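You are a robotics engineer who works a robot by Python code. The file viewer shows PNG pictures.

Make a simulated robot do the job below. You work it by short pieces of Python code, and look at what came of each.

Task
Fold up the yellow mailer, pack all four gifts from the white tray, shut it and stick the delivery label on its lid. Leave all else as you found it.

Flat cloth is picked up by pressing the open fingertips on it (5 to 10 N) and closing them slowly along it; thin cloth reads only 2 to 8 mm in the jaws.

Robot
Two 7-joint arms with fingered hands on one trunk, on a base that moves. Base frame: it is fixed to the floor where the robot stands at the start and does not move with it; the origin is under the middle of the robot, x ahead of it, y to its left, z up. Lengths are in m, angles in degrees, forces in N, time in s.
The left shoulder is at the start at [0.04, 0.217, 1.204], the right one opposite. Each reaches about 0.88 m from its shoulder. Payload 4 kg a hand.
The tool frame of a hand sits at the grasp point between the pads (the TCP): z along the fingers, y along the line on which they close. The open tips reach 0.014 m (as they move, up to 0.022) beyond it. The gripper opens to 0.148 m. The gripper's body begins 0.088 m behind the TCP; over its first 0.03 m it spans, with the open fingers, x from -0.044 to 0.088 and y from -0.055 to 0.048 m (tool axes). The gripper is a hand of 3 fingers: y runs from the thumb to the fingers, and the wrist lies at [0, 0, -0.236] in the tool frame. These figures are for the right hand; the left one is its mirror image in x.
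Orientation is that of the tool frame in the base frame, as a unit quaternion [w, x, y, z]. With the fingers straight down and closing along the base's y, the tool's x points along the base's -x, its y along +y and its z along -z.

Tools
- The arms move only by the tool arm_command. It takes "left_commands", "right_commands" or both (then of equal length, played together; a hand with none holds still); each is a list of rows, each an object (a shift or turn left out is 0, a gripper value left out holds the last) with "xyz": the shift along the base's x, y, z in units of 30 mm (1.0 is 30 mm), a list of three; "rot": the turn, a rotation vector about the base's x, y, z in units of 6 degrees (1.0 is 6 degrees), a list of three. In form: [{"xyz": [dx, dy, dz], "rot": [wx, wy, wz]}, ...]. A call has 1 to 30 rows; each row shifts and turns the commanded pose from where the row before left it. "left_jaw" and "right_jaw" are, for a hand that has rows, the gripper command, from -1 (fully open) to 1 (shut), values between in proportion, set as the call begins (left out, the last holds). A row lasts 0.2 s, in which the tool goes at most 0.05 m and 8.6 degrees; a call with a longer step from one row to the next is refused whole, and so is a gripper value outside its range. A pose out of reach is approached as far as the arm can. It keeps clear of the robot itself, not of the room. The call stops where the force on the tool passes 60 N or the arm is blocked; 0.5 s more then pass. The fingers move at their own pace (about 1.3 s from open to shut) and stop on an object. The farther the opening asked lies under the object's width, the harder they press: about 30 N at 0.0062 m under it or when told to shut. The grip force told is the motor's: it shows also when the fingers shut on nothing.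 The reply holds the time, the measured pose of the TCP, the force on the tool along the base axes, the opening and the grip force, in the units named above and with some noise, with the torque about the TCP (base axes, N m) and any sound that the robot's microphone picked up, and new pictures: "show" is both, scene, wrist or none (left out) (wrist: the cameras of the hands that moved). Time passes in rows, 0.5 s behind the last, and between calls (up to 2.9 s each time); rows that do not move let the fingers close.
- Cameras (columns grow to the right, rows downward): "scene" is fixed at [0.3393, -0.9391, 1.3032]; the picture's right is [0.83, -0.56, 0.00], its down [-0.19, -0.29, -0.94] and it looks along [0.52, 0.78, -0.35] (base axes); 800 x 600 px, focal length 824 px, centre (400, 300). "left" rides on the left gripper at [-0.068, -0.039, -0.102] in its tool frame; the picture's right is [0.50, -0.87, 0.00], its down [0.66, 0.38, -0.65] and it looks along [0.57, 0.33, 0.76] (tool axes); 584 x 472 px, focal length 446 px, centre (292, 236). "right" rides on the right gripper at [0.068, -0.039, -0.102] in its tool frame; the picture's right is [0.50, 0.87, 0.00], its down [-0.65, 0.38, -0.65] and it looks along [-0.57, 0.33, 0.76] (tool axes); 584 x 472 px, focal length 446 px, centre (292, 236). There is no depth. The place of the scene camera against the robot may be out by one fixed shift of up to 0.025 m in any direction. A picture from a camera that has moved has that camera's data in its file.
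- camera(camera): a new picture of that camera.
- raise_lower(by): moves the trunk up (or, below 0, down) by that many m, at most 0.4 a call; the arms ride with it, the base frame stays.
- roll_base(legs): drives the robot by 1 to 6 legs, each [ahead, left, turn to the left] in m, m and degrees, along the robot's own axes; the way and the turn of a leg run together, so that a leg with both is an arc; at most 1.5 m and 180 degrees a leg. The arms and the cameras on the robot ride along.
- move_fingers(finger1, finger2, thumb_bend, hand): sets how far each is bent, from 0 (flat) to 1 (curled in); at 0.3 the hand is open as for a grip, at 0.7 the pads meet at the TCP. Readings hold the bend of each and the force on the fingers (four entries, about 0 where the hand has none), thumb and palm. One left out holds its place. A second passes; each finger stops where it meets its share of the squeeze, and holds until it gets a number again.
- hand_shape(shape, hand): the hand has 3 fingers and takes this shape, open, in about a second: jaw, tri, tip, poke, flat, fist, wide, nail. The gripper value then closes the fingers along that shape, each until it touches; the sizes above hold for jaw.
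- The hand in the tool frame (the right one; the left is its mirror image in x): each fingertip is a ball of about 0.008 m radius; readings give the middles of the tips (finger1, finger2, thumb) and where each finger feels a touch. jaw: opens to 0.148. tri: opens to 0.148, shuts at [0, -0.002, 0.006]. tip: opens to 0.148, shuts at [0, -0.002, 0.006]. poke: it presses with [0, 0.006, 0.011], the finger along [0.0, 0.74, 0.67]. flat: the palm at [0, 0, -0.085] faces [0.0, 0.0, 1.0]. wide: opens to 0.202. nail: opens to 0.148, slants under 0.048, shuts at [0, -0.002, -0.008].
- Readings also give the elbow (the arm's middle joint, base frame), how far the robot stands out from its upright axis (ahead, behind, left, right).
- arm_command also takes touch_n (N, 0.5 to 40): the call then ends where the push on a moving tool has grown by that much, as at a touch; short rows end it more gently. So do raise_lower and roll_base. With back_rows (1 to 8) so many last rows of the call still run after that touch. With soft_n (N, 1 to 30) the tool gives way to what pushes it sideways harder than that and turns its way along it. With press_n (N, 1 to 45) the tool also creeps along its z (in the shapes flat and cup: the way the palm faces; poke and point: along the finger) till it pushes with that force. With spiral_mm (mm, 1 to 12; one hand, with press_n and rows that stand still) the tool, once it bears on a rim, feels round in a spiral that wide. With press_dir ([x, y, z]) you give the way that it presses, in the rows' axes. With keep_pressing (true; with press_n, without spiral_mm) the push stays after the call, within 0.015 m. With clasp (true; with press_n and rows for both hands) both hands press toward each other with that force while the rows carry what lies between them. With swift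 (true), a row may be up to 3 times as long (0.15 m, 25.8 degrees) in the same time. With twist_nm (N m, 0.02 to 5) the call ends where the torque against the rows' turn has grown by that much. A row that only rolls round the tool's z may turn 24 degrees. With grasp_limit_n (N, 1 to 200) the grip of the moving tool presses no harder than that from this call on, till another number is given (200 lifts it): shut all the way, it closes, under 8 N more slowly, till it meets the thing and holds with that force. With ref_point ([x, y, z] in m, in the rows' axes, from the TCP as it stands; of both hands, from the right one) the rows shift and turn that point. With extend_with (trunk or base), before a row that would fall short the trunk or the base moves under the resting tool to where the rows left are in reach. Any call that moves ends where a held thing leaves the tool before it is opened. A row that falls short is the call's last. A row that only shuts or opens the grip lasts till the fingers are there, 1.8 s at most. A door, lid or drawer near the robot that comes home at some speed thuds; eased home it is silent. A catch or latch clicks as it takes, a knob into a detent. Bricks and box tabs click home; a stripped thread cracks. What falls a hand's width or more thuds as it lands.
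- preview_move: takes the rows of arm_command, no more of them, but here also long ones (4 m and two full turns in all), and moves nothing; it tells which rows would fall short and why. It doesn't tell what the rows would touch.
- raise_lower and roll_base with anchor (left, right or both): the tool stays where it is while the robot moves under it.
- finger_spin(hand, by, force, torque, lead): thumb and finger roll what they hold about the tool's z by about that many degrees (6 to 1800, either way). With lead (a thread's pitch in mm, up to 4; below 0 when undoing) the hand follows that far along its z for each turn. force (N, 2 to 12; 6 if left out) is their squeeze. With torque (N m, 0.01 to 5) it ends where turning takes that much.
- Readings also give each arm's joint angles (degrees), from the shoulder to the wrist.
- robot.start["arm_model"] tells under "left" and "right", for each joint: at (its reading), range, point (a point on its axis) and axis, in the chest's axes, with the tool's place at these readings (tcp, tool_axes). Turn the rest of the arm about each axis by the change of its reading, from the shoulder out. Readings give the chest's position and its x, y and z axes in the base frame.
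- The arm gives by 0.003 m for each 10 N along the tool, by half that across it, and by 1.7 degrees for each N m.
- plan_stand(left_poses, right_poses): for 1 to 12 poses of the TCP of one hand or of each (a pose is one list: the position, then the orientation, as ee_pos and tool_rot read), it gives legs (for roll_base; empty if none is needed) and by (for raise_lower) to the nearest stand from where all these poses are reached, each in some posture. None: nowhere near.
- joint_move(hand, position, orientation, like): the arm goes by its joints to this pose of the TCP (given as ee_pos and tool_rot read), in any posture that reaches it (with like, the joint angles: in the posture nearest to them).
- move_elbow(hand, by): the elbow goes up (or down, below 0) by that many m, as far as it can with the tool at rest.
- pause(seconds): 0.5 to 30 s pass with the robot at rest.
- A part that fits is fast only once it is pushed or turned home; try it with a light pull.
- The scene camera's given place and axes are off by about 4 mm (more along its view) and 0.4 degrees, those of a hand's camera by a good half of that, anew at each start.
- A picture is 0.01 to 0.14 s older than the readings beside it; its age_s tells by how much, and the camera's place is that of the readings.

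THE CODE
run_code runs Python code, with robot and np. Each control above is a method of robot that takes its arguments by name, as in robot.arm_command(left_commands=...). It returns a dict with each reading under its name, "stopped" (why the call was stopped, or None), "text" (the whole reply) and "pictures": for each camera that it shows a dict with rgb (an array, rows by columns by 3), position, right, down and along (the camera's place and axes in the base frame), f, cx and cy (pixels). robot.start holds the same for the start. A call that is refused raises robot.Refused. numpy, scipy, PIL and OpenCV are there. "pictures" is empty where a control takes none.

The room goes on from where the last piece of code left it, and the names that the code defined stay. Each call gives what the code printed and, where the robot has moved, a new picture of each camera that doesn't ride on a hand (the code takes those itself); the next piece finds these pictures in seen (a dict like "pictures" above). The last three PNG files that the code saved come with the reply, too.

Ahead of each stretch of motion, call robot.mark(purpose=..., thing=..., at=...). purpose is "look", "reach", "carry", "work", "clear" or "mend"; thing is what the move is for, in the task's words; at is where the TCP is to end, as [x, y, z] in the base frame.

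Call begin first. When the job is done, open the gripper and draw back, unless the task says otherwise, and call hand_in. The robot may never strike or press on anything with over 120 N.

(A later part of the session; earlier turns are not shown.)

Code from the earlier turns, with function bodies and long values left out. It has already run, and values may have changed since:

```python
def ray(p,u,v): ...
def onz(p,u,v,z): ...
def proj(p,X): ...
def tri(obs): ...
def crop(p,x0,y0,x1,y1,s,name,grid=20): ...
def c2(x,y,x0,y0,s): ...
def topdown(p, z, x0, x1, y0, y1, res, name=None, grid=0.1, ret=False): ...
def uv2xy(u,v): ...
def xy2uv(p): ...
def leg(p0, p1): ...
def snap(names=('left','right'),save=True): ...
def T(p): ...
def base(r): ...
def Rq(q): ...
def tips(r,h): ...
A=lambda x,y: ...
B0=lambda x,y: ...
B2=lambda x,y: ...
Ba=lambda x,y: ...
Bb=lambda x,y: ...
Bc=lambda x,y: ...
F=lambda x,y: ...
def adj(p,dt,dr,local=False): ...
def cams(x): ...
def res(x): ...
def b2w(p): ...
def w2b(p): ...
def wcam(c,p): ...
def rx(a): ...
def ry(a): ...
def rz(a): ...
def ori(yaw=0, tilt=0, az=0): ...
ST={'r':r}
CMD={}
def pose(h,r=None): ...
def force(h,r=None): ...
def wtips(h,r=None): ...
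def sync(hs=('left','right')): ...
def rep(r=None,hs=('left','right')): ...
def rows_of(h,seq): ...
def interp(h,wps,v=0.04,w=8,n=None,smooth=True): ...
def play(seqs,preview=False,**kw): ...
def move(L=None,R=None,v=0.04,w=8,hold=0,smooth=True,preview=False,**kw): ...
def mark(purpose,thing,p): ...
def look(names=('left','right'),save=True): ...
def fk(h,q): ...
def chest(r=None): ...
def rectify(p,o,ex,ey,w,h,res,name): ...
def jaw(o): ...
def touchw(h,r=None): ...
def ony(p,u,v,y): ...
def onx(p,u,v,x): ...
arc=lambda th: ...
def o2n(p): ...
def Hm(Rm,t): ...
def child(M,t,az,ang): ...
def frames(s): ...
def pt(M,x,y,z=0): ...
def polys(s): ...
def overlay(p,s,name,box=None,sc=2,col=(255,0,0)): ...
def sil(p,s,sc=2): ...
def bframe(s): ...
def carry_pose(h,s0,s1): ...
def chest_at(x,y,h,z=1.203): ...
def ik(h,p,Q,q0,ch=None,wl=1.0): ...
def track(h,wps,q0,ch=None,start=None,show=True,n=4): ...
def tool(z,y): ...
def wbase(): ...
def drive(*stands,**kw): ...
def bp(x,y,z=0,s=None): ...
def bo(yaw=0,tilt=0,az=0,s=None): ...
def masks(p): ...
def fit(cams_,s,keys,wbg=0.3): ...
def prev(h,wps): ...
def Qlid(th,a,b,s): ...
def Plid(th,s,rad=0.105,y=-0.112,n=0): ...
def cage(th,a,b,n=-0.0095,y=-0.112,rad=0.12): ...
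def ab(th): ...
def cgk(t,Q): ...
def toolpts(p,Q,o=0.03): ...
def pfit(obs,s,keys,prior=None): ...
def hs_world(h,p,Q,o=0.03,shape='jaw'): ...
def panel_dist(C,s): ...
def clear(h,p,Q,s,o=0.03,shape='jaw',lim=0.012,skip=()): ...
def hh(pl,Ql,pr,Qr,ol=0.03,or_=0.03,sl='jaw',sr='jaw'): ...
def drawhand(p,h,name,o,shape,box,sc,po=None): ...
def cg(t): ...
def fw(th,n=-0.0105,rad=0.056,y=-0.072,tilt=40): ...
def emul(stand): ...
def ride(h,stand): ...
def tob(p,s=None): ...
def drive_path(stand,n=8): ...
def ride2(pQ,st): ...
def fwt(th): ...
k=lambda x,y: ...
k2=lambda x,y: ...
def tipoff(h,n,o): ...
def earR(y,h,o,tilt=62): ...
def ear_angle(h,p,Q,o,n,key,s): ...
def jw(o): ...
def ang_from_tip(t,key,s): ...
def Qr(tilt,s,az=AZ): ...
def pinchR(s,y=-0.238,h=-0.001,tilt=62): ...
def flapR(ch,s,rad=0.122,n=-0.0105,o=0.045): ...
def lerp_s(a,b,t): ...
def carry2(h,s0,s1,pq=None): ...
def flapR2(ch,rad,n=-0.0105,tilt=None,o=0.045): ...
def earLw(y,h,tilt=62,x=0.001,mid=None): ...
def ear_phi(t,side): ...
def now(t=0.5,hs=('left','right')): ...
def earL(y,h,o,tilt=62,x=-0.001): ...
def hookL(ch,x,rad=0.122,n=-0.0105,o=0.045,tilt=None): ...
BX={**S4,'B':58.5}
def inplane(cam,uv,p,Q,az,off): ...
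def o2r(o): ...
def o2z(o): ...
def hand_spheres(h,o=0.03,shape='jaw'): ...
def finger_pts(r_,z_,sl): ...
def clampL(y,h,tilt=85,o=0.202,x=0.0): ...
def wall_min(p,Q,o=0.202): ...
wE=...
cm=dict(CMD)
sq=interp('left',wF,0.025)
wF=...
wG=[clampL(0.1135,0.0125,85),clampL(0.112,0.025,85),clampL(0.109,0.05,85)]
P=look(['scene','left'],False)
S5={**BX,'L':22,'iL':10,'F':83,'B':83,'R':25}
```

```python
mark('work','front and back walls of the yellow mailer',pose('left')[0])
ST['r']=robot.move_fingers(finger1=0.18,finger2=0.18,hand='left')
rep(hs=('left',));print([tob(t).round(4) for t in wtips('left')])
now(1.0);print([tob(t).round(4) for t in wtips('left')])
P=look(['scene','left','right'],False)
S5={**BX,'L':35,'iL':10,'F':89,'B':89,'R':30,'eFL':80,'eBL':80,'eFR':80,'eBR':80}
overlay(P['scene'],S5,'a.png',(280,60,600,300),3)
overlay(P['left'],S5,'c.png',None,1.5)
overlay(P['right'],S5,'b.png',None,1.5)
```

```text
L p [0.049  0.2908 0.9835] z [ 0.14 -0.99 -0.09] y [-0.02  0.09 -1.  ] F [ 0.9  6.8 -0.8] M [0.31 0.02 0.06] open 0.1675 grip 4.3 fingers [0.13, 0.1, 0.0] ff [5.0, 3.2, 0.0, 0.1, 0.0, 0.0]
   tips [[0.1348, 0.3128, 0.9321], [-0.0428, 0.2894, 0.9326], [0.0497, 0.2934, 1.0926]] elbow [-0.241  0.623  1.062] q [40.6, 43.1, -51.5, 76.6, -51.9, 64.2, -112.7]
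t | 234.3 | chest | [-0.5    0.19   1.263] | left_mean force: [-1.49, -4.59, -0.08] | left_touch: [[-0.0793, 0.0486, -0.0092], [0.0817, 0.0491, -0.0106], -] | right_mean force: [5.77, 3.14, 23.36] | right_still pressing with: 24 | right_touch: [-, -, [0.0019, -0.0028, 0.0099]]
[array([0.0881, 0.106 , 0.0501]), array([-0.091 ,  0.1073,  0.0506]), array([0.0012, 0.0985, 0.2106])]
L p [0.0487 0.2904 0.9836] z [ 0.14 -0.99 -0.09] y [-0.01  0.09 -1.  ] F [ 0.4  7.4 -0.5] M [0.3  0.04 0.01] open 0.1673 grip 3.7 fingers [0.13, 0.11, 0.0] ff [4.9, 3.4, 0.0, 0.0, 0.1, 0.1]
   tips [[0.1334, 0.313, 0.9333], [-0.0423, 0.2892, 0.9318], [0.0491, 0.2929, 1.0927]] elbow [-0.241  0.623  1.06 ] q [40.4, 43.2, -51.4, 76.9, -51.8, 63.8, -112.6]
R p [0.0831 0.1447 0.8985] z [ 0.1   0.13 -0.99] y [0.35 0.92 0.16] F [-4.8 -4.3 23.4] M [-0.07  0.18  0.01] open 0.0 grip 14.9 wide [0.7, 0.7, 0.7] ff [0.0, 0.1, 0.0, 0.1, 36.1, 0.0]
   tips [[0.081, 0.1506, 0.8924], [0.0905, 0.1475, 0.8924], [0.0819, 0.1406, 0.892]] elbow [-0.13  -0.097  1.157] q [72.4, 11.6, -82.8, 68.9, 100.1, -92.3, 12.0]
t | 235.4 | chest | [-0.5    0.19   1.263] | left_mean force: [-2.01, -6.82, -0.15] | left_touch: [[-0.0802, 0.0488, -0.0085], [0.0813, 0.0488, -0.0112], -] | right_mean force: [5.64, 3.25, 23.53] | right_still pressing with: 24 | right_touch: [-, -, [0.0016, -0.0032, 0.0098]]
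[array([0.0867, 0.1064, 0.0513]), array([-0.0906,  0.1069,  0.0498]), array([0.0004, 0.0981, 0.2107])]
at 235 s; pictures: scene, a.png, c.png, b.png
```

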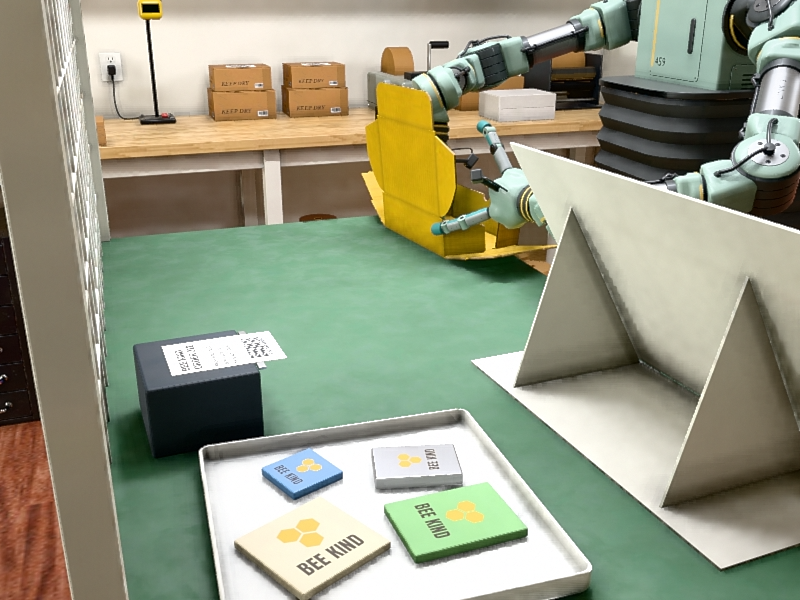

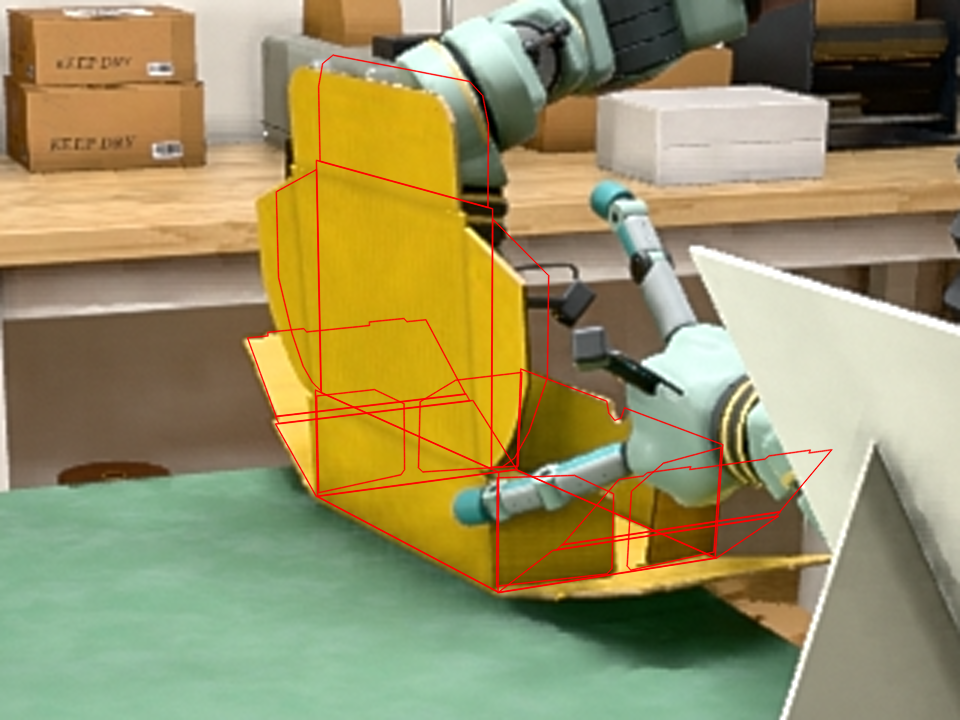

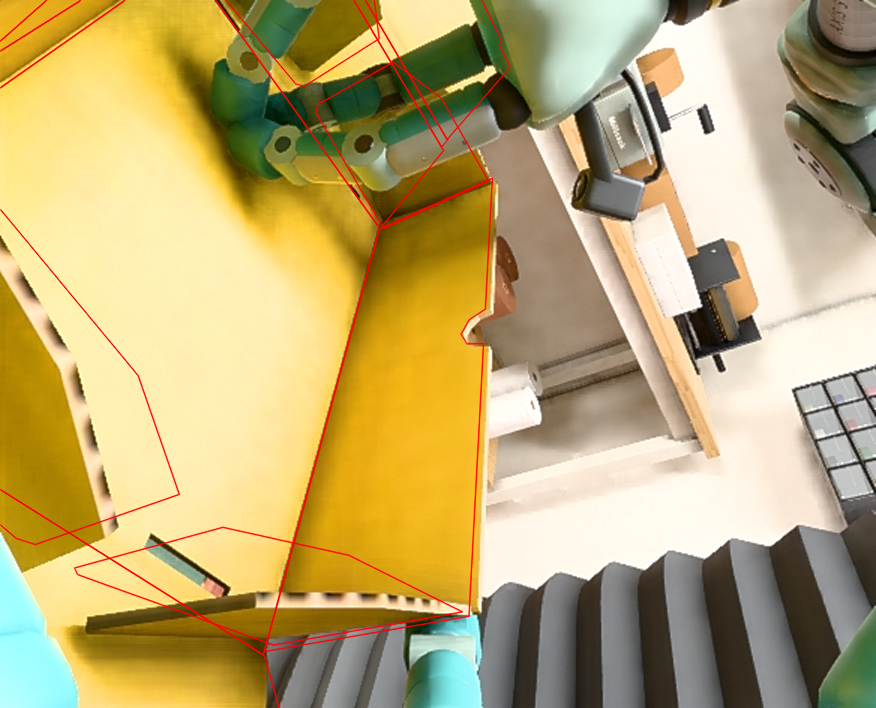

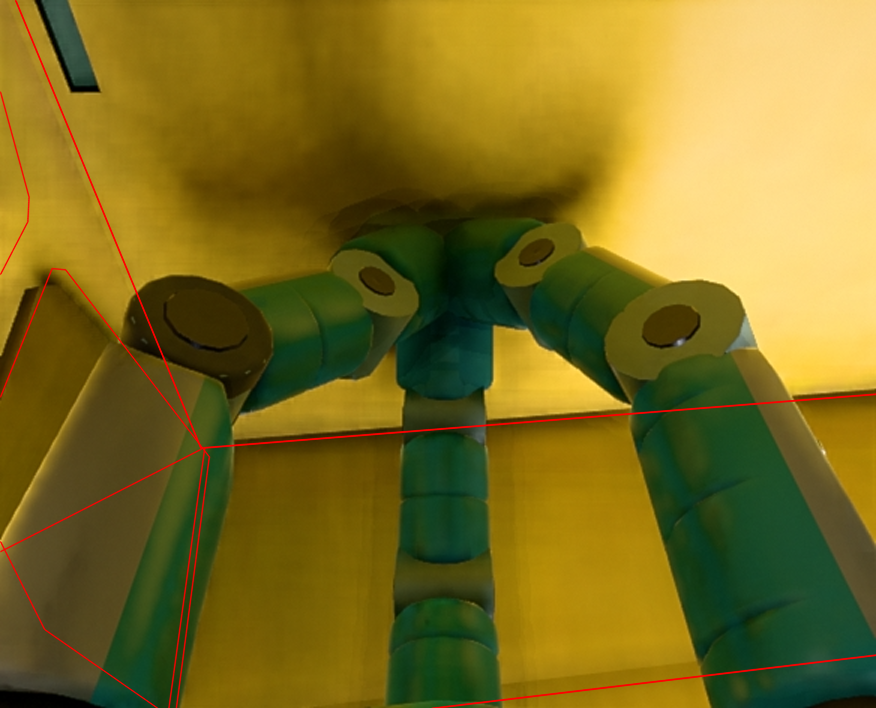

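```python
BX={**BX,'F':88.5,'B':89.5,'lid':-7,'L':8,'iL':10,'R':30,'iR':10,'eFL':68,'eBL':68,'eFR':81,'eBR':81}
OR=0.055
def sideR(R_,iR_,s,az,tilt,x=-0.004,o=OR,st=None):
    S={**(st or BX),'R':R_,'iR':iR_,'eFR':max(81,R_),'eBR':max(81,R_)};M=frames(S)['iR'];Q=bo(az-90,tilt,az,S)
    p=pt(M,s,x,-0.01)-Q@(tipoff('right','f1',o)+tipoff('right','f2',o))/2
    C,Rr_,N=hs_world('right',p,Q,o);l=(C-M[:3,3])@M[:3,:3];m=(l[:,0]>0)&(l[:,0]<0.069)&(np.arange(len(C))<32)
    p=p-M[:3,2]*np.max((l[:,2]+0.002+Rr_)[m]);return p,Q,S
ph1=[(30,10,0.046,66,74),(38,13,0.046,68,73),(48,17,0.046,70,71),(58,21,0.045,73,69),(68,25,0.044,77,66),(78,28,0.042,81,63),(88,32,0.04,85,59)]
for a in ph1:
    p,Q,S=sideR(*a);print(a,tob(p).round(3),'th',tob(p+Q@tipoff('right','th',OR)).round(3),clear('right',p,Q,S,OR,lim=0.009))
from scipy.optimize import brentq
def rollR(iR_,tilt,o=OR,yT=-0.1258,st=None):
    f=lambda s:(lambda p,Q,S:tob(p+Q@tipoff('right','th',o),S)[1]-yT)(*sideR(90,iR_,s,90,tilt,o=o,st=st))
    s=brentq(f,0.005,0.075);return (*sideR(90,iR_,s,90,tilt,o=o,st=st),s)
ph2=[(45,50),(60,39),(75,28),(90,17),(105,7),(120,0),(132,-3),(142,-4),(150,-4)]
for a in ph2:
    p,Q,S,s=rollR(*a);print(a,round(s,3),tob(p).round(3),'th',tob(p+Q@tipoff('right','th',OR)).round(3),clear('right',p,Q,S,OR,lim=0.012),hh(*pose('left'),p,Q,[0.18,0.18,0.2],OR))
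```

```text
(30, 10, 0.046, 66, 74) [-0.008 -0.24   0.035] th [-0.01  -0.243 -0.001] iR-f11:0 iR-f10:2 iR-f1tip:5
(38, 13, 0.046, 68, 73) [-0.008 -0.23   0.054] th [-0.01  -0.234  0.019] iR-f11:-0 iR-f10:1 iR-f1tip:2
(48, 17, 0.046, 70, 71) [-0.008 -0.212  0.075] th [-0.01  -0.218  0.04 ] iR-f1tip:-0 iR-f10:0 iR-f11:1
(58, 21, 0.045, 73, 69) [-0.007 -0.192  0.091] th [-0.01  -0.199  0.056] iR-f1tip:0 iR-f10:1 iR-f11:5
(68, 25, 0.044, 77, 66) [-0.007 -0.169  0.101] th [-0.009 -0.177  0.067] iR-f1tip:-0 iR-f10:2 iR-f11:8
(78, 28, 0.042, 81, 63) [-0.006 -0.145  0.105] th [-0.008 -0.155  0.071] iR-f1tip:-0 iR-f10:2
(88, 32, 0.04, 85, 59) [-0.005 -0.121  0.104] th [-0.006 -0.134  0.071] iR-f1tip:0 iR-f10:3 iR-f2tip:5 R-thtip:6 sR-thtip:6 iR-f20:7
(45, 50) 0.039 [-0.004 -0.108  0.1  ] th [-0.004 -0.126  0.069] iR-f1tip:-0 iR-f2tip:-0 R-thtip:1 sR-thtip:1 iR-f10:3 iR-f20:3 R-th0:4 sR-th0:5 iR-thtip:6 iR-th0:9 eFR-thtip:12 f2tip-f1tip:192
(60, 39) 0.037 [-0.004 -0.102  0.095] th [-0.004 -0.126  0.068] iR-f1tip:0 iR-f2tip:0 R-thtip:1 sR-thtip:1 iR-f10:3 iR-f20:3 R-th0:4 sR-th0:5 iR-thtip:7 iR-th0:10 eFR-thtip:11 f2tip-f1tip:183
(75, 28) 0.036 [-0.004 -0.097  0.09 ] th [-0.004 -0.126  0.068] iR-f1tip:0 iR-f2tip:0 R-thtip:1 sR-thtip:1 iR-f10:3 iR-f20:3 R-th0:4 sR-th0:5 iR-thtip:8 iR-th0:11 eFR-thtip:11 f2tip-f1tip:176
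(90, 17) 0.035 [-0.004 -0.094  0.084] th [-0.004 -0.126  0.068] iR-f1tip:0 iR-f2tip:0 R-thtip:1 sR-thtip:2 iR-f10:3 iR-f20:3 R-th0:4 sR-th0:5 iR-thtip:8 iR-th0:11 eFR-thtip:11 f2tip-f11:168
(105, 7) 0.035 [-0.004 -0.092  0.077] th [-0.004 -0.126  0.067] iR-f1tip:0 iR-f2tip:0 R-thtip:1 sR-thtip:2 iR-f20:3 iR-f10:3 R-th0:4 sR-th0:4 iR-thtip:9 eFR-thtip:10 iR-th0:11 thtip-palm:157
(120, 0) 0.037 [-0.004 -0.091  0.069] th [-0.004 -0.126  0.063] iR-f1tip:-0 iR-f2tip:-0 R-thtip:1 iR-f10:3 iR-f20:3 R-th0:3 sR-thtip:5 sR-th0:5 eFR-thtip:7 eBR-thtip:10 eFR-th0:11 iR-thtip:11 iR-th0:12 thtip-palm:142
(132, -3) 0.04 [-0.004 -0.09   0.059] th [-0.004 -0.126  0.055] iR-f1tip:0 iR-f2tip:0 R-thtip:1 iR-f10:3 iR-f20:3 R-th0:3 eFR-thtip:4 eBR-thtip:7 eFR-th0:7 sR-th0:9 sR-thtip:10 eBR-th0:10 thtip-wrist:130
(142, -4) 0.046 [-0.004 -0.09   0.048] th [-0.004 -0.126  0.045] iR-f1tip:0 iR-f2tip:0 R-thtip:1 iR-f10:3 iR-f20:3 R-th0:3 eFR-thtip:3 eFR-th0:6 eBR-thtip:6 eBR-th0:8 thtip-wrist:121
(150, -4) 0.054 [-0.004 -0.09   0.036] th [-0.004 -0.126  0.032] iR-f1tip:0 iR-f2tip:0 R-thtip:1 iR-f10:3 iR-f20:3 R-th0:3 eFR-thtip:3 eFR-th0:6 eBR-thtip:6 eBR-th0:8 thtip-wrist:117
at 235 s; pictures: none, as the robot has not moved
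```

```python
OR=0.066
ph1=[(30,10,0.048,66,74),(38,13,0.047,68,73),(48,17,0.047,70,71),(58,21,0.046,73,69),(68,25,0.045,77,66),(78,28,0.044,81,63),(88,32,0.043,85,60)]
W1=[sideR(*a,o=OR)[:2] for a in ph1]
for a in ph1:
    p,Q,S=sideR(*a,o=OR);print(a,tob(p).round(3),'th',tob(p+Q@tipoff('right','th',OR)).round(3),clear('right',p,Q,S,OR,lim=0.009))
ph2=[(45,51),(60,41),(75,31),(90,21),(105,11),(120,2),(132,-3),(143,-4)]
W2=[]
for a in ph2:
    p,Q,S,s=rollR(*a,o=OR);W2.append((p,Q));print(a,round(s,3),tob(p).round(3),'th',tob(p+Q@tipoff('right','th',OR)).round(3),clear('right',p,Q,S,OR,lim=0.012,skip=('R','sR','iR','eFR','eBR')))
w0=[(bp(0.006,-0.05,0.07),bo(-30,13,48))]
w1=[(bp(-0.004,-0.125,0.13),bo(-28,30,58)),(bp(-0.015,-0.245,0.135),bo(-26,52,62)),(bp(-0.022,-0.282,0.075),bo(-25,66,63)),(bp(-0.016,-0.262,0.034),bo(-24,73,65))]
cm=dict(CMD);sync(['right'])
for i,(p,Q) in enumerate(interp('right',w0+w1+W1[:1],0.03)): print(i,tob(p).round(3),clear('right',p,Q,BX,OR if i>2 else 0,lim=0.014))
prev('right',w0+w1+W1+W2)
_=track('right',w0+w1+W1[::2]+W2[::2],ST['r']['right_joint angles'])
CMD.update(cm)
```

```text
(30, 10, 0.048, 66, 74) [-0.009 -0.242  0.033] th [-0.011 -0.247 -0.007] iR-f11:0 iR-f10:2 iR-f1tip:4
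(38, 13, 0.047, 68, 73) [-0.008 -0.231  0.052] th [-0.011 -0.237  0.012] iR-f11:0 iR-f10:1 iR-f1tip:1
(48, 17, 0.047, 70, 71) [-0.008 -0.215  0.073] th [-0.011 -0.222  0.033] iR-f1tip:0 iR-f10:1 iR-f11:2
(58, 21, 0.046, 73, 69) [-0.008 -0.195  0.089] th [-0.01  -0.203  0.049] iR-f1tip:0 iR-f10:1 iR-f11:6
(68, 25, 0.045, 77, 66) [-0.007 -0.171  0.1  ] th [-0.01  -0.182  0.06 ] iR-f1tip:-0 iR-f10:2
(78, 28, 0.044, 81, 63) [-0.006 -0.146  0.105] th [-0.008 -0.159  0.066] iR-f1tip:0 iR-f10:2
(88, 32, 0.043, 85, 60) [-0.005 -0.121  0.104] th [-0.007 -0.136  0.066] iR-f1tip:-0 iR-f10:3 iR-f2tip:5 iR-f20:8 R-thtip:8 sR-thtip:9
(45, 51) 0.045 [-0.004 -0.105  0.102] th [-0.004 -0.126  0.067] 
(60, 41) 0.043 [-0.004 -0.099  0.096] th [-0.004 -0.126  0.065] 
(75, 31) 0.042 [-0.004 -0.094  0.089] th [-0.004 -0.126  0.063] 
(90, 21) 0.042 [-0.004 -0.09   0.082] th [-0.004 -0.126  0.062] 
(105, 11) 0.043 [-0.004 -0.087  0.073] th [-0.004 -0.126  0.06 ] 
(120, 2) 0.046 [-0.004 -0.085  0.063] th [-0.004 -0.126  0.056] 
(132, -3) 0.051 [-0.004 -0.085  0.052] th [-0.004 -0.126  0.048] 
Traceback (most recent call last):
  File "code97", line 9, in <module>
    p,Q,S,s=rollR(*a,o=OR);W2.append((p,Q));print(a,round(s,3),tob(p).round(3),'th',tob(p+Q@tipoff('right','th',OR)).round(3),clear('right',p,Q,S,OR,lim=0.012,skip=('R','sR','iR','eFR','eBR')))
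            ~~~~~^^^^^^^^^
  File "code96", line 14, in rollR
    s=brentq(f,0.005,0.075);return (*sideR(90,iR_,s,90,tilt,o=o,st=st),s)
ValueError: f(a) and f(b) must have different signs
at 235 s; pictures: none, as the robot has not moved
```

```python
def rollR(iR_,tilt,o=OR,yT=-0.1258,st=None):
    f=lambda s:(lambda p,Q,S:tob(p+Q@tipoff('right','th',o),S)[1]-yT)(*sideR(90,iR_,s,90,tilt,o=o,st=st))
    s=brentq(f,0.015,0.066);return (*sideR(90,iR_,s,90,tilt,o=o,st=st),s)
ph2=[(45,51),(60,41),(75,31),(90,21),(105,11),(120,2),(131,-3),(138,-5)]
W2=[]
for a in ph2:
    p,Q,S,s=rollR(*a,o=OR);W2.append((p,Q));print(a,round(s,3),tob(p).round(3),'th',tob(p+Q@tipoff('right','th',OR)).round(3),clear('right',p,Q,S,OR,lim=0.012,skip=('R','sR','iR','eFR','eBR')))
w0=[(bp(0.006,-0.05,0.07),bo(-30,13,48))]
w1=[(bp(-0.004,-0.125,0.13),bo(-28,30,58)),(bp(-0.015,-0.245,0.135),bo(-26,52,62)),(bp(-0.022,-0.282,0.075),bo(-25,66,63)),(bp(-0.016,-0.264,0.032),bo(-24,73,65))]
cm=dict(CMD);sync(['right'])
for i,(p,Q) in enumerate(interp('right',w0+w1+W1[:1],0.03)): print(i,tob(p).round(3),clear('right',p,Q,BX,OR if i>2 else 0,lim=0.014))
prev('right',w0+w1+W1+W2)
_=track('right',w0+w1+W1[::2]+W2[::2],ST['r']['right_joint angles'])
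CMD.update(cm)
```

```text
(45, 51) 0.045 [-0.004 -0.105  0.102] th [-0.004 -0.126  0.067] 
(60, 41) 0.043 [-0.004 -0.099  0.096] th [-0.004 -0.126  0.065] 
(75, 31) 0.042 [-0.004 -0.094  0.089] th [-0.004 -0.126  0.063] 
(90, 21) 0.042 [-0.004 -0.09   0.082] th [-0.004 -0.126  0.062] 
(105, 11) 0.043 [-0.004 -0.087  0.073] th [-0.004 -0.126  0.06 ] 
(120, 2) 0.046 [-0.004 -0.085  0.063] th [-0.004 -0.126  0.056] 
(131, -3) 0.05 [-0.004 -0.085  0.053] th [-0.004 -0.126  0.05 ] 
(138, -5) 0.055 [-0.004 -0.085  0.045] th [-0.004 -0.126  0.043] 
0 [ 0.012 -0.052  0.031] 
1 [ 0.007 -0.051  0.06 ] 
2 [ 0.004 -0.065  0.082] 
3 [ 0.001 -0.088  0.1  ] eFR-thtip:13 eFR-th0:14
4 [-0.002 -0.111  0.119] 
5 [-0.005 -0.136  0.13 ] 
6 [-0.008 -0.166  0.132] 
7 [-0.01  -0.195  0.133] iR-th0:13 iR-th1:13
8 [-0.013 -0.224  0.134] iR-thtip:13
9 [-0.016 -0.249  0.128] 
10 [-0.019 -0.265  0.103] 
11 [-0.022 -0.28   0.078] iR-f1tip:13
12 [-0.019 -0.272  0.051] iR-f10:9 iR-f1tip:10 iR-f11:12
13 [-0.013 -0.256  0.032] iR-f11:9 iR-f10:11 iR-f1tip:14
14 [-0.009 -0.242  0.033] iR-f11:0 iR-f10:2 iR-f1tip:4 iR-f12:12
every row is in reach
right fingertips at the last pose, as now bent (base frame): [[1.235, 0.311, 0.909], [1.225, 0.312, 0.908], [1.231, 0.32, 0.91]]
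r [0.075 0.147 0.952] err 0.0 q [ 76.  15. -81.  77. 104. -94.  17.] elb [-0.13 -0.11  1.18] wr [0.05 0.1  1.18]
r [0.075 0.071 1.012] err 0.0 q [ 71.  33. -68.  88. 108. -86.   2.] elb [-0.18 -0.22  1.17] wr [ 0.03 -0.04  1.22]
r [ 0.081 -0.049  1.017] err 0.0 q [ 55.  45. -46.  78. 128. -81. -35.] elb [-0.25 -0.28  1.12] wr [ 0.02 -0.22  1.16]
r [ 0.079 -0.087  0.957] err 0.0 q [ 42.  37. -25.  59. 136. -93. -55.] elb [-0.27 -0.25  1.06] wr [ 0.01 -0.29  1.05]
r [ 0.083 -0.068  0.914] err 0.0 q [  42.   26.   -9.   42.  132. -106.  -62.] elb [-0.24 -0.19  1.04] wr [ 0.02 -0.28  0.98]
r [ 0.087 -0.045  0.915] err 0.0 q [  41.   21.   -1.   42.  126. -110.  -59.] elb [-0.24 -0.17  1.03] wr [ 0.02 -0.26  0.98]
r [ 0.084 -0.018  0.955] err 0.0 q [  42.   20.   -2.   54.  125. -114.  -46.] elb [-0.23 -0.17  1.03] wr [ 0.04 -0.24  1.03]
r [0.079 0.026 0.982] err 0.0 q [  45.   18.   -9.   59.  126. -117.  -38.] elb [-0.22 -0.15  1.04] wr [ 0.06 -0.19  1.08]
r [0.073 0.075 0.986] err 0.0 q [  50.   15.  -18.   59.  126. -119.  -36.] elb [-0.19 -0.13  1.06] wr [ 0.08 -0.13  1.1 ]
r [0.073 0.091 0.984] err 0.0 q [  55.   15.  -27.   58.  124. -121.  -35.] elb [-0.17 -0.13  1.08] wr [ 0.1  -0.09  1.13]
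r [0.071 0.102 0.971] err 0.0 q [  60.   15.  -42.   67.  115. -119.  -24.] elb [-0.16 -0.12  1.1 ] wr [ 0.09 -0.02  1.17]
r [0.07  0.109 0.955] err 0.0 q [  67.   13.  -59.   69.  109. -119.  -13.] elb [-0.14 -0.1   1.14] wr [0.08 0.06 1.19]
r [0.07  0.111 0.935] err 0.0 q [  72.    9.  -74.   66.  107. -119.   -7.] elb [-0.13 -0.07  1.16] wr [0.07 0.12 1.17]
at 235 s; pictures: scene
```

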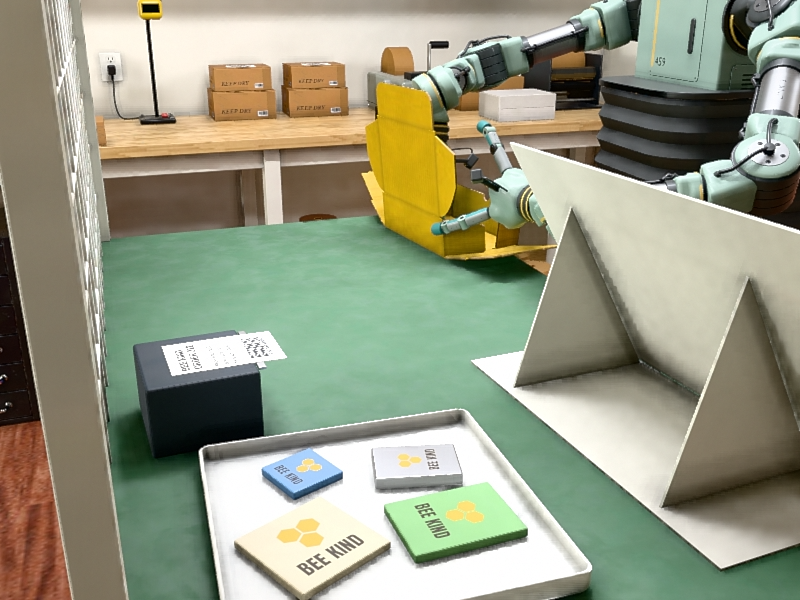

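```python
sync(['right'])
mark('reach','right side wall of the yellow mailer',w1[-1][0])
r=move(R=[(w0[0][0]+[0,0,0.012],w0[0][1])],v=0.03,smooth=False)
rep();print([tob(t).round(4) for t in wtips('left')])
sync(['right'])
if min(r['left_finger forces'][:2])>1.0:
    r=move(R=w1,v=0.032,right_jaw=jw(OR))
    rep();print([tob(t).round(4) for t in wtips('left')],[tob(t).round(4) for t in wtips('right')])
P=look(['scene','left','right'],False)
overlay(P['scene'],BX,'a.png',(280,60,600,300),3)
overlay(P['left'],BX,'c.png',None,1.5)
overlay(P['right'],BX,'b.png',None,1.5)
```

```text
L p [0.05   0.2872 0.9828] z [ 0.14 -0.99 -0.08] y [-0.01  0.08 -1.  ] F [ 0.1 -0.2  0. ] M [0.01 0.08 0.  ] open 0.1608 grip 4.2 fingers [0.2, 0.13, 0.0] ff [4.0, 4.0, 0.1, 0.0, 0.1, 0.0]
   tips [[0.1294, 0.3022, 0.9355], [-0.0393, 0.2834, 0.9341], [0.0506, 0.2911, 1.0919]] elbow [-0.243  0.623  1.056] q [40.0, 43.0, -51.0, 77.4, -51.4, 63.8, -112.9]
R p [0.0762 0.1462 0.9539] z [ 0.12  0.19 -0.97] y [0.37 0.9  0.22] F [-0.6 -0.4  0.5] M [-0.01  0.02 -0.02] open 0.0 grip 14.4 wide [0.7, 0.7, 0.7] ff [0.1, 0.0, 0.0, 0.0, 0.1, 0.0]
   tips [[0.0722, 0.1525, 0.9475], [0.0838, 0.1492, 0.9481], [0.0745, 0.1421, 0.9462]] elbow [-0.128 -0.121  1.183] q [76.7, 15.7, -81.6, 78.5, 104.6, -94.6, 19.2]
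t | 236.6 | chest | [-0.497  0.188  1.262] | left_touch: [[-0.0733, 0.0456, -0.004], [0.0818, 0.048, -0.0079], -] | right joints allow a turn about the tool's z of: [160.0, -190.0]
[array([0.0813, 0.0963, 0.0535]), array([-0.0884,  0.1008,  0.0521]), array([0.0017, 0.096 , 0.2099])]
L p [0.0505 0.2873 0.9835] z [ 0.14 -0.99 -0.08] y [-0.01  0.08 -1.  ] F [-0.2  1.8  0.7] M [-0.02  0.06  0.02] open 0.1609 grip 3.8 fingers [0.2, 0.14, 0.0] ff [3.1, 3.2, 0.1, 0.0, 0.0, 0.0]
   tips [[0.1297, 0.3037, 0.9358], [-0.0378, 0.2845, 0.935], [0.0511, 0.2912, 1.0926]] elbow [-0.242  0.621  1.06 ] q [40.0, 43.0, -51.1, 77.2, -51.5, 63.9, -112.9]
R p [ 0.081  -0.0698  0.9115] z [ 0.28  0.91 -0.29] y [0.07 0.28 0.96] F [ 0.1 -1.5  1.5] M [ 0.01  0.01 -0.03] open 0.0662 grip 0.1 wide [0.52, 0.52, 0.52] ff [0.1, 1.3, 0.0, 0.0, 0.1, 0.0]
   tips [[0.0511, -0.048, 0.9292], [0.1175, -0.0706, 0.9295], [0.0799, -0.0754, 0.8703]] elbow [-0.257 -0.232  1.049] q [42.1, 33.8, -31.7, 47.6, 147.3, -91.8, -69.3]
t | 240.2 | chest | [-0.499  0.188  1.263] | left_touch: [[-0.0733, 0.0454, -0.005], [0.0804, 0.0472, -0.0063], -] | right_touch: [-, [-0.0353, 0.0216, 0.0148], -] | right joints allow a turn about the tool's z of: [250.0, -110.0]
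[array([0.0818, 0.0977, 0.0538]), array([-0.0868,  0.1017,  0.053 ]), array([0.0022, 0.0961, 0.2106])] [array([-0.0444, -0.2398,  0.0472]), array([ 0.0183, -0.2714,  0.0475]), array([-0.0196, -0.271 , -0.0117])]
at 240 s; pictures: scene, a.png, c.png, b.png
```

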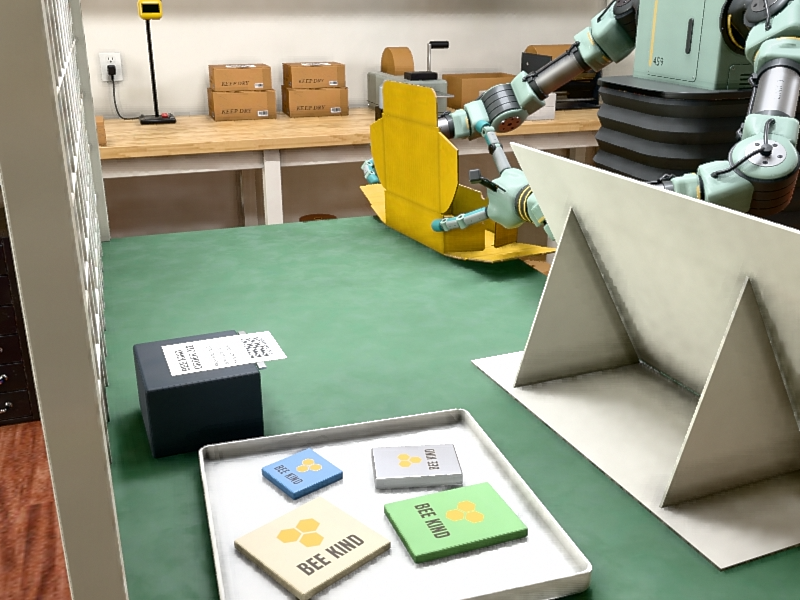

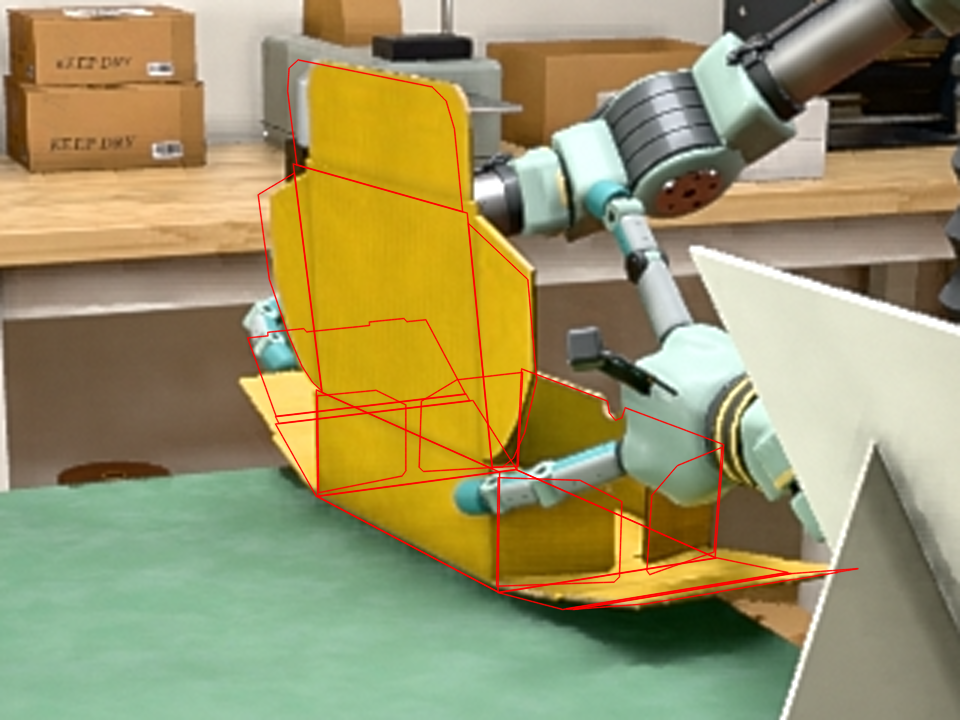

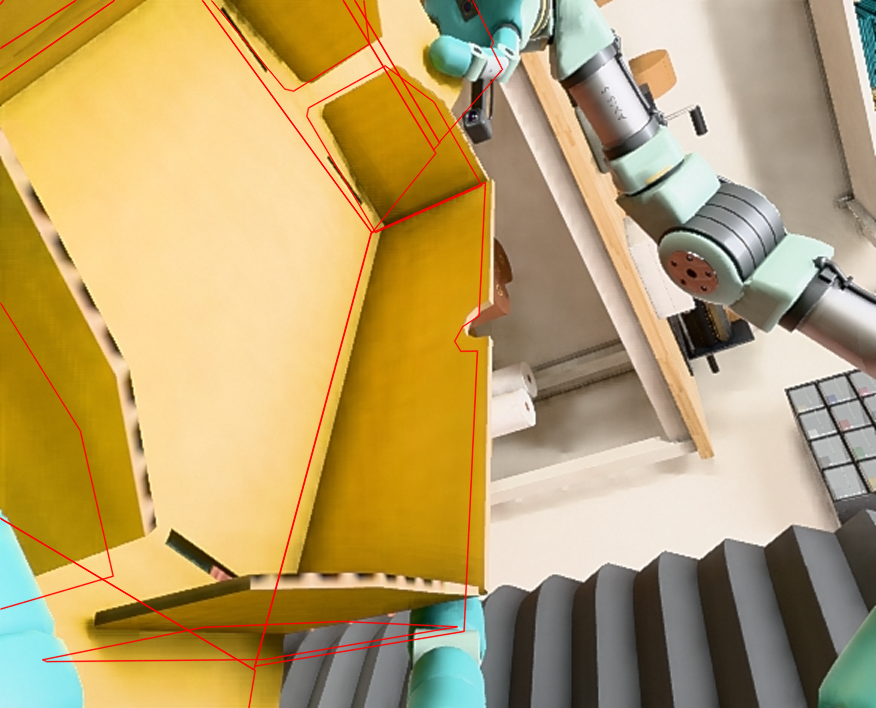

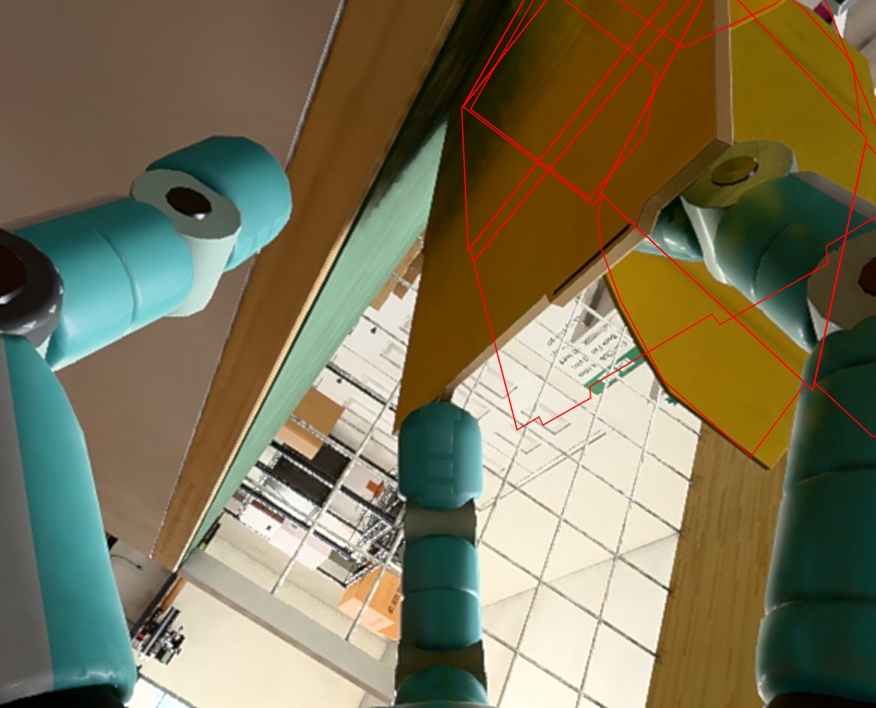

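```python
crop(P['left'],130,0,380,170,4,'a.png')
crop(P['left'],40,320,360,472,3,'b.png')
crop(P['scene'],350,160,570,280,4.5,'c.png',10)
```

```text
at 240 s; pictures: a.png, b.png, c.png
```

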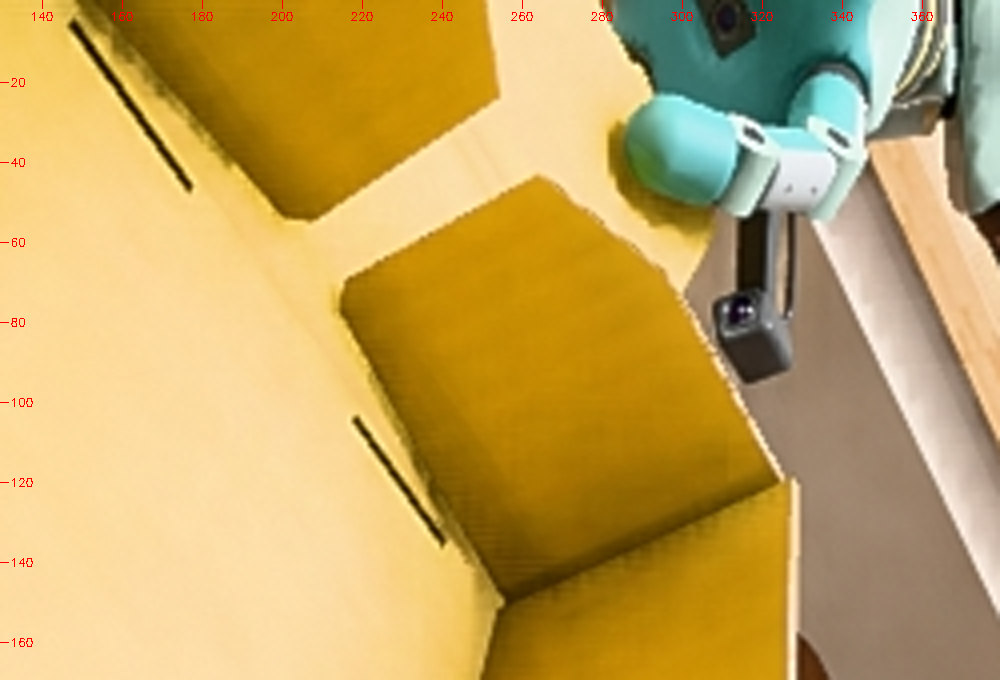

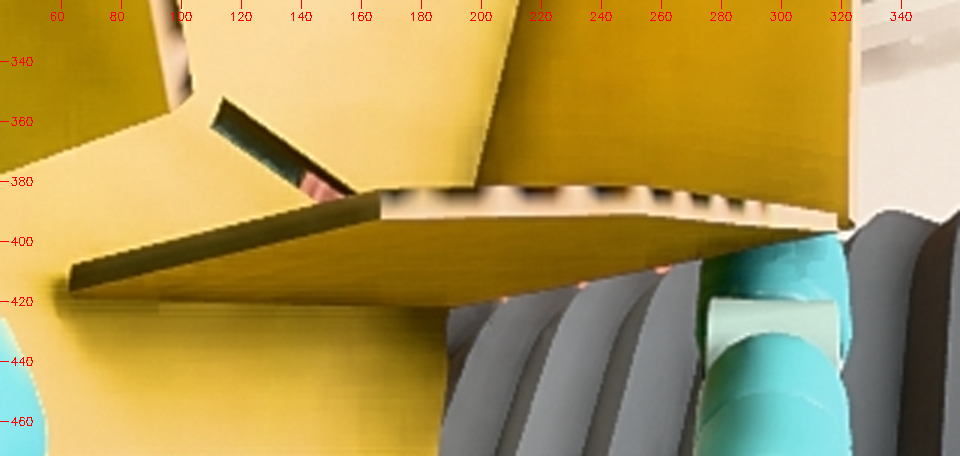

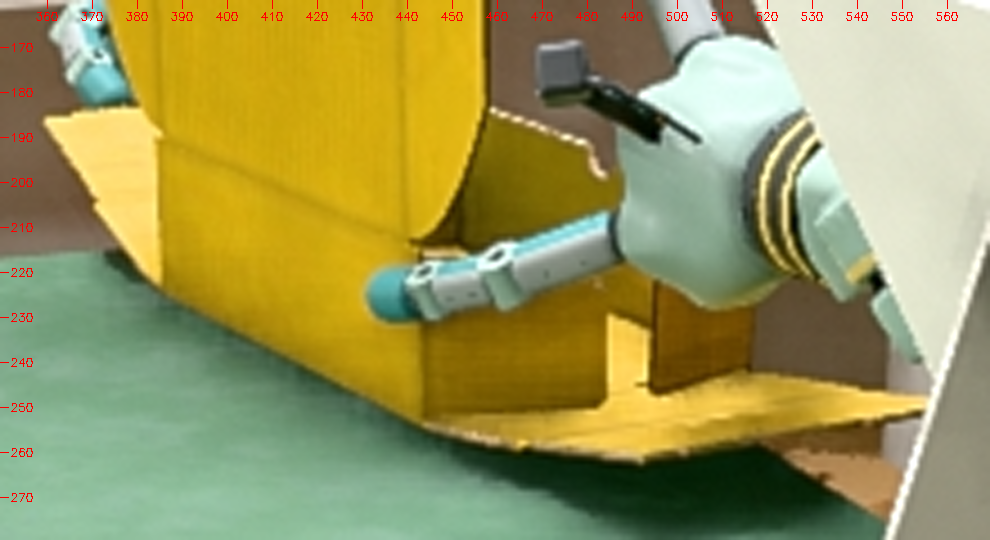

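```python
c=P['left'];sc_=P['scene'];rc=P['right']
obs=[(c,'base',-0.074,-0.115,(255,150)),(c,'F',0.068,0.114,(327.5,119)),(c,'F',0.068,-0.114,(322.5,395)),(c,'base',-0.0745,0.115,(189,422)),
(c,'eFR',0.07,-0.05,(264,43)),(c,'eFR',0.07,-0.006,(215,70)),(c,'eBR',0.07,0.05,(254,23.5)),(c,'eBR',0.07,0.006,(208,54)),
(c,'eFL',0.07,0.05,(166,383)),(c,'eBL',0.07,-0.05,(104,352)),
(sc_,'base',0.075,-0.115,(385.5,224)),(sc_,'base',0.075,0.115,(443.5,254)),(sc_,'B',0.0695,0.114,(443,214)),(sc_,'B',0.0695,-0.114,(385,189.5)),
(sc_,'iR',0.066,0.068,(359.5,186)),(sc_,'R',0.069,0.0745,(370,205)),(rc,'iR',0.066,-0.068,(731/1.5,143/1.5)),(sc_,'iL',0.066,-0.068,(492.5,261.5)),(sc_,'L',0.069,-0.0745,(466,259))]
s_=pfit(obs,{**BX,'R':18,'z':0.882,'roll':0,'pitch':0},['x','y','z','yaw','roll','F','B','eFR','eBR','eFL','eBL','R','iR','L','iL']);print(s_)
overlay(P['scene'],s_,'a.png',(280,60,600,300),3)
overlay(P['left'],s_,'c.png',None,1.5)
overlay(P['right'],s_,'b.png',None,1.5)
print([tob(t,s_).round(4) for t in wtips('left')],[tob(t,s_).round(4) for t in wtips('right')])
```

```text
res [-1.   2.5  0.2  0.3 -0.3 -1.7 -0.8  1.7  0.5  0.7  0.5  1.1  1.  -0.6 -0.7  0.5 -0.  -0.   0.1  0.2 -0.7 -1.2  0.2 -1.2  0.4 -1.1 -0.9 -2.  -0.1
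 -0.   0.5  0.3 -0.2  0.4 -0.1  0.  -1.1  0. ]
{'x': 0.0584, 'y': 0.1831, 'yaw': 7.3467, 'B': 88.2149, 'F': 88.9789, 'lid': -7, 'eFR': 77.3154, 'eBR': 74.7363, 'R': 17.6005, 'iR': 3.3485, 'eFL': 67.1217, 'eBL': 63.6977, 'L': 6.2023, 'iL': 5.3674, 'z': 0.884, 'roll': 0.7104, 'pitch': 0}
[array([0.0861, 0.1111, 0.0505]), array([-0.0825,  0.1135,  0.0496]), array([0.0066, 0.1107, 0.2072])] [array([-0.0368, -0.2277,  0.048 ]), array([ 0.0262, -0.2586,  0.0487]), array([-0.0117, -0.2593, -0.0105])]
at 240 s; pictures: a.png, c.png, b.png
```

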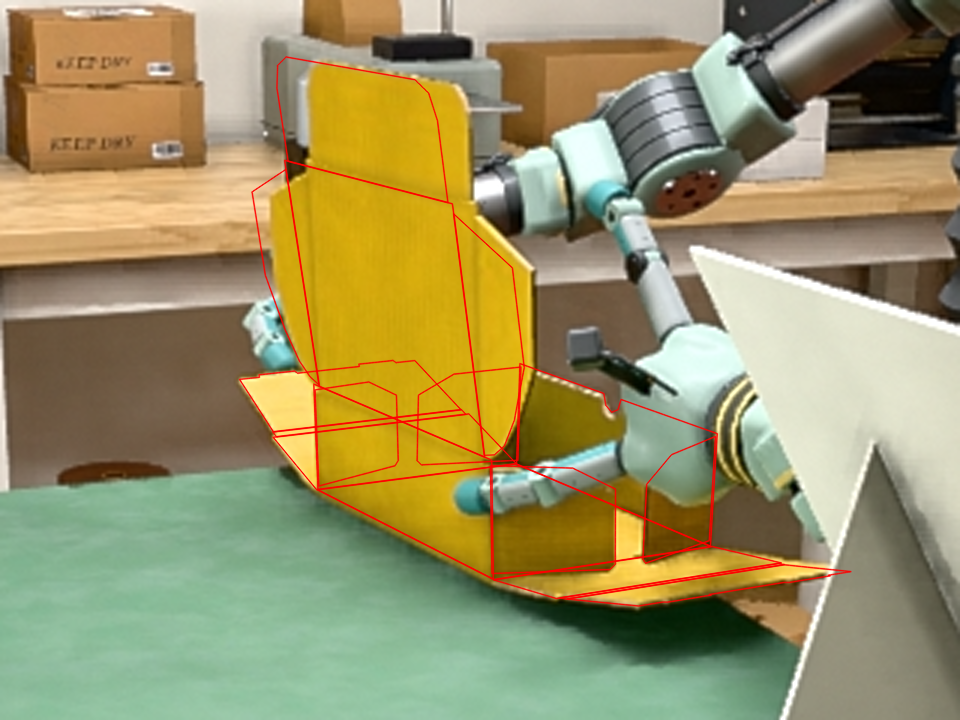

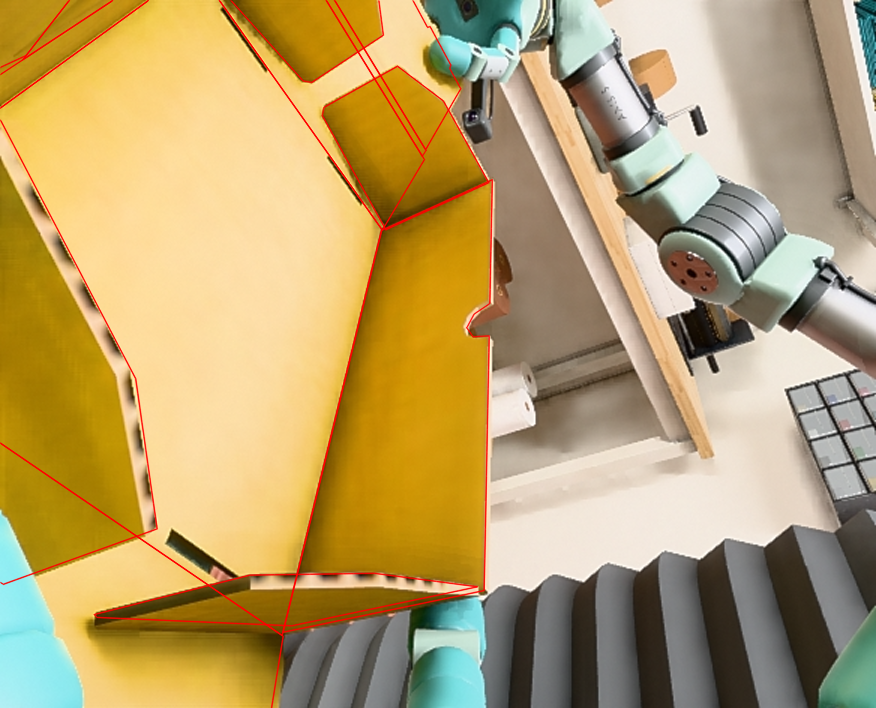

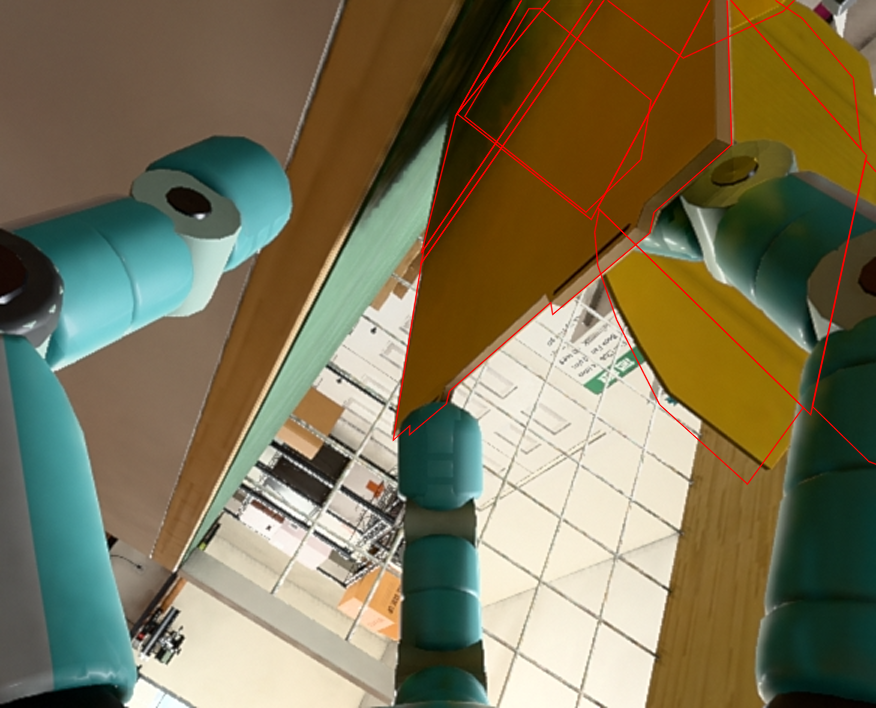

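```python
BX={**s_,'lid':-2}
def thR(x,y,z,tilt,az=75,o=OR): Q=bo(az-90,tilt,az);return bp(x,y,z)-Q@tipoff('right','th',o),Q
wP=[thR(-0.012,-0.274,0.012,70,65),thR(-0.01,-0.266,0.072,58,68),thR(-0.003,-0.195,0.074,46,74),thR(0,-0.146,0.047,40,78),thR(0,-0.112,0.044,40,78)]
for i,(p,Q) in enumerate(interp('right',wP,0.022)): print(i,tob(p).round(3),clear('right',p,Q,BX,OR,lim=0.012))
print(clear('right',*wP[-1],{**BX,'R':38,'iR':8,'eFR':98,'eBR':98},OR))
prev('right',wP)
```

```text
0 [-0.008 -0.258  0.042] iR-f2tip:8 iR-f1tip:9 iR-f10:10 iR-f20:11
1 [-0.008 -0.264  0.06 ] 
2 [-0.006 -0.259  0.081] 
3 [-0.005 -0.253  0.101] 
4 [-0.003 -0.238  0.109] 
5 [-0.001 -0.217  0.109] 
6 [ 0.001 -0.195  0.108] 
7 [ 0.003 -0.174  0.107] 
8 [ 0.004 -0.155  0.098] 
9 [ 0.005 -0.136  0.087] 
10 [ 0.006 -0.117  0.078] eBR-thtip:6 eFR-thtip:8 eBR-th0:9 eFR-th0:11
11 [ 0.006 -0.096  0.076] eFR-th0:-3 eFR-thtip:0 eBR-th0:1 eBR-thtip:3 eFR-th1:5 eBR-th1:8
12 [ 0.006 -0.085  0.075] eFR-th0:-5 eFR-th1:-5 eBR-th1:4 eBR-th0:4 eFR-thtip:9
eFR-thtip:1 eBR-thtip:1 eFR-th0:4 eBR-th0:5
every row is in reach
right fingertips at the last pose, as now bent (base frame): [[1.256, 0.298, 0.965], [1.189, 0.322, 0.965], [1.238, 0.353, 0.924]]
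at 240 s; pictures: scene
```

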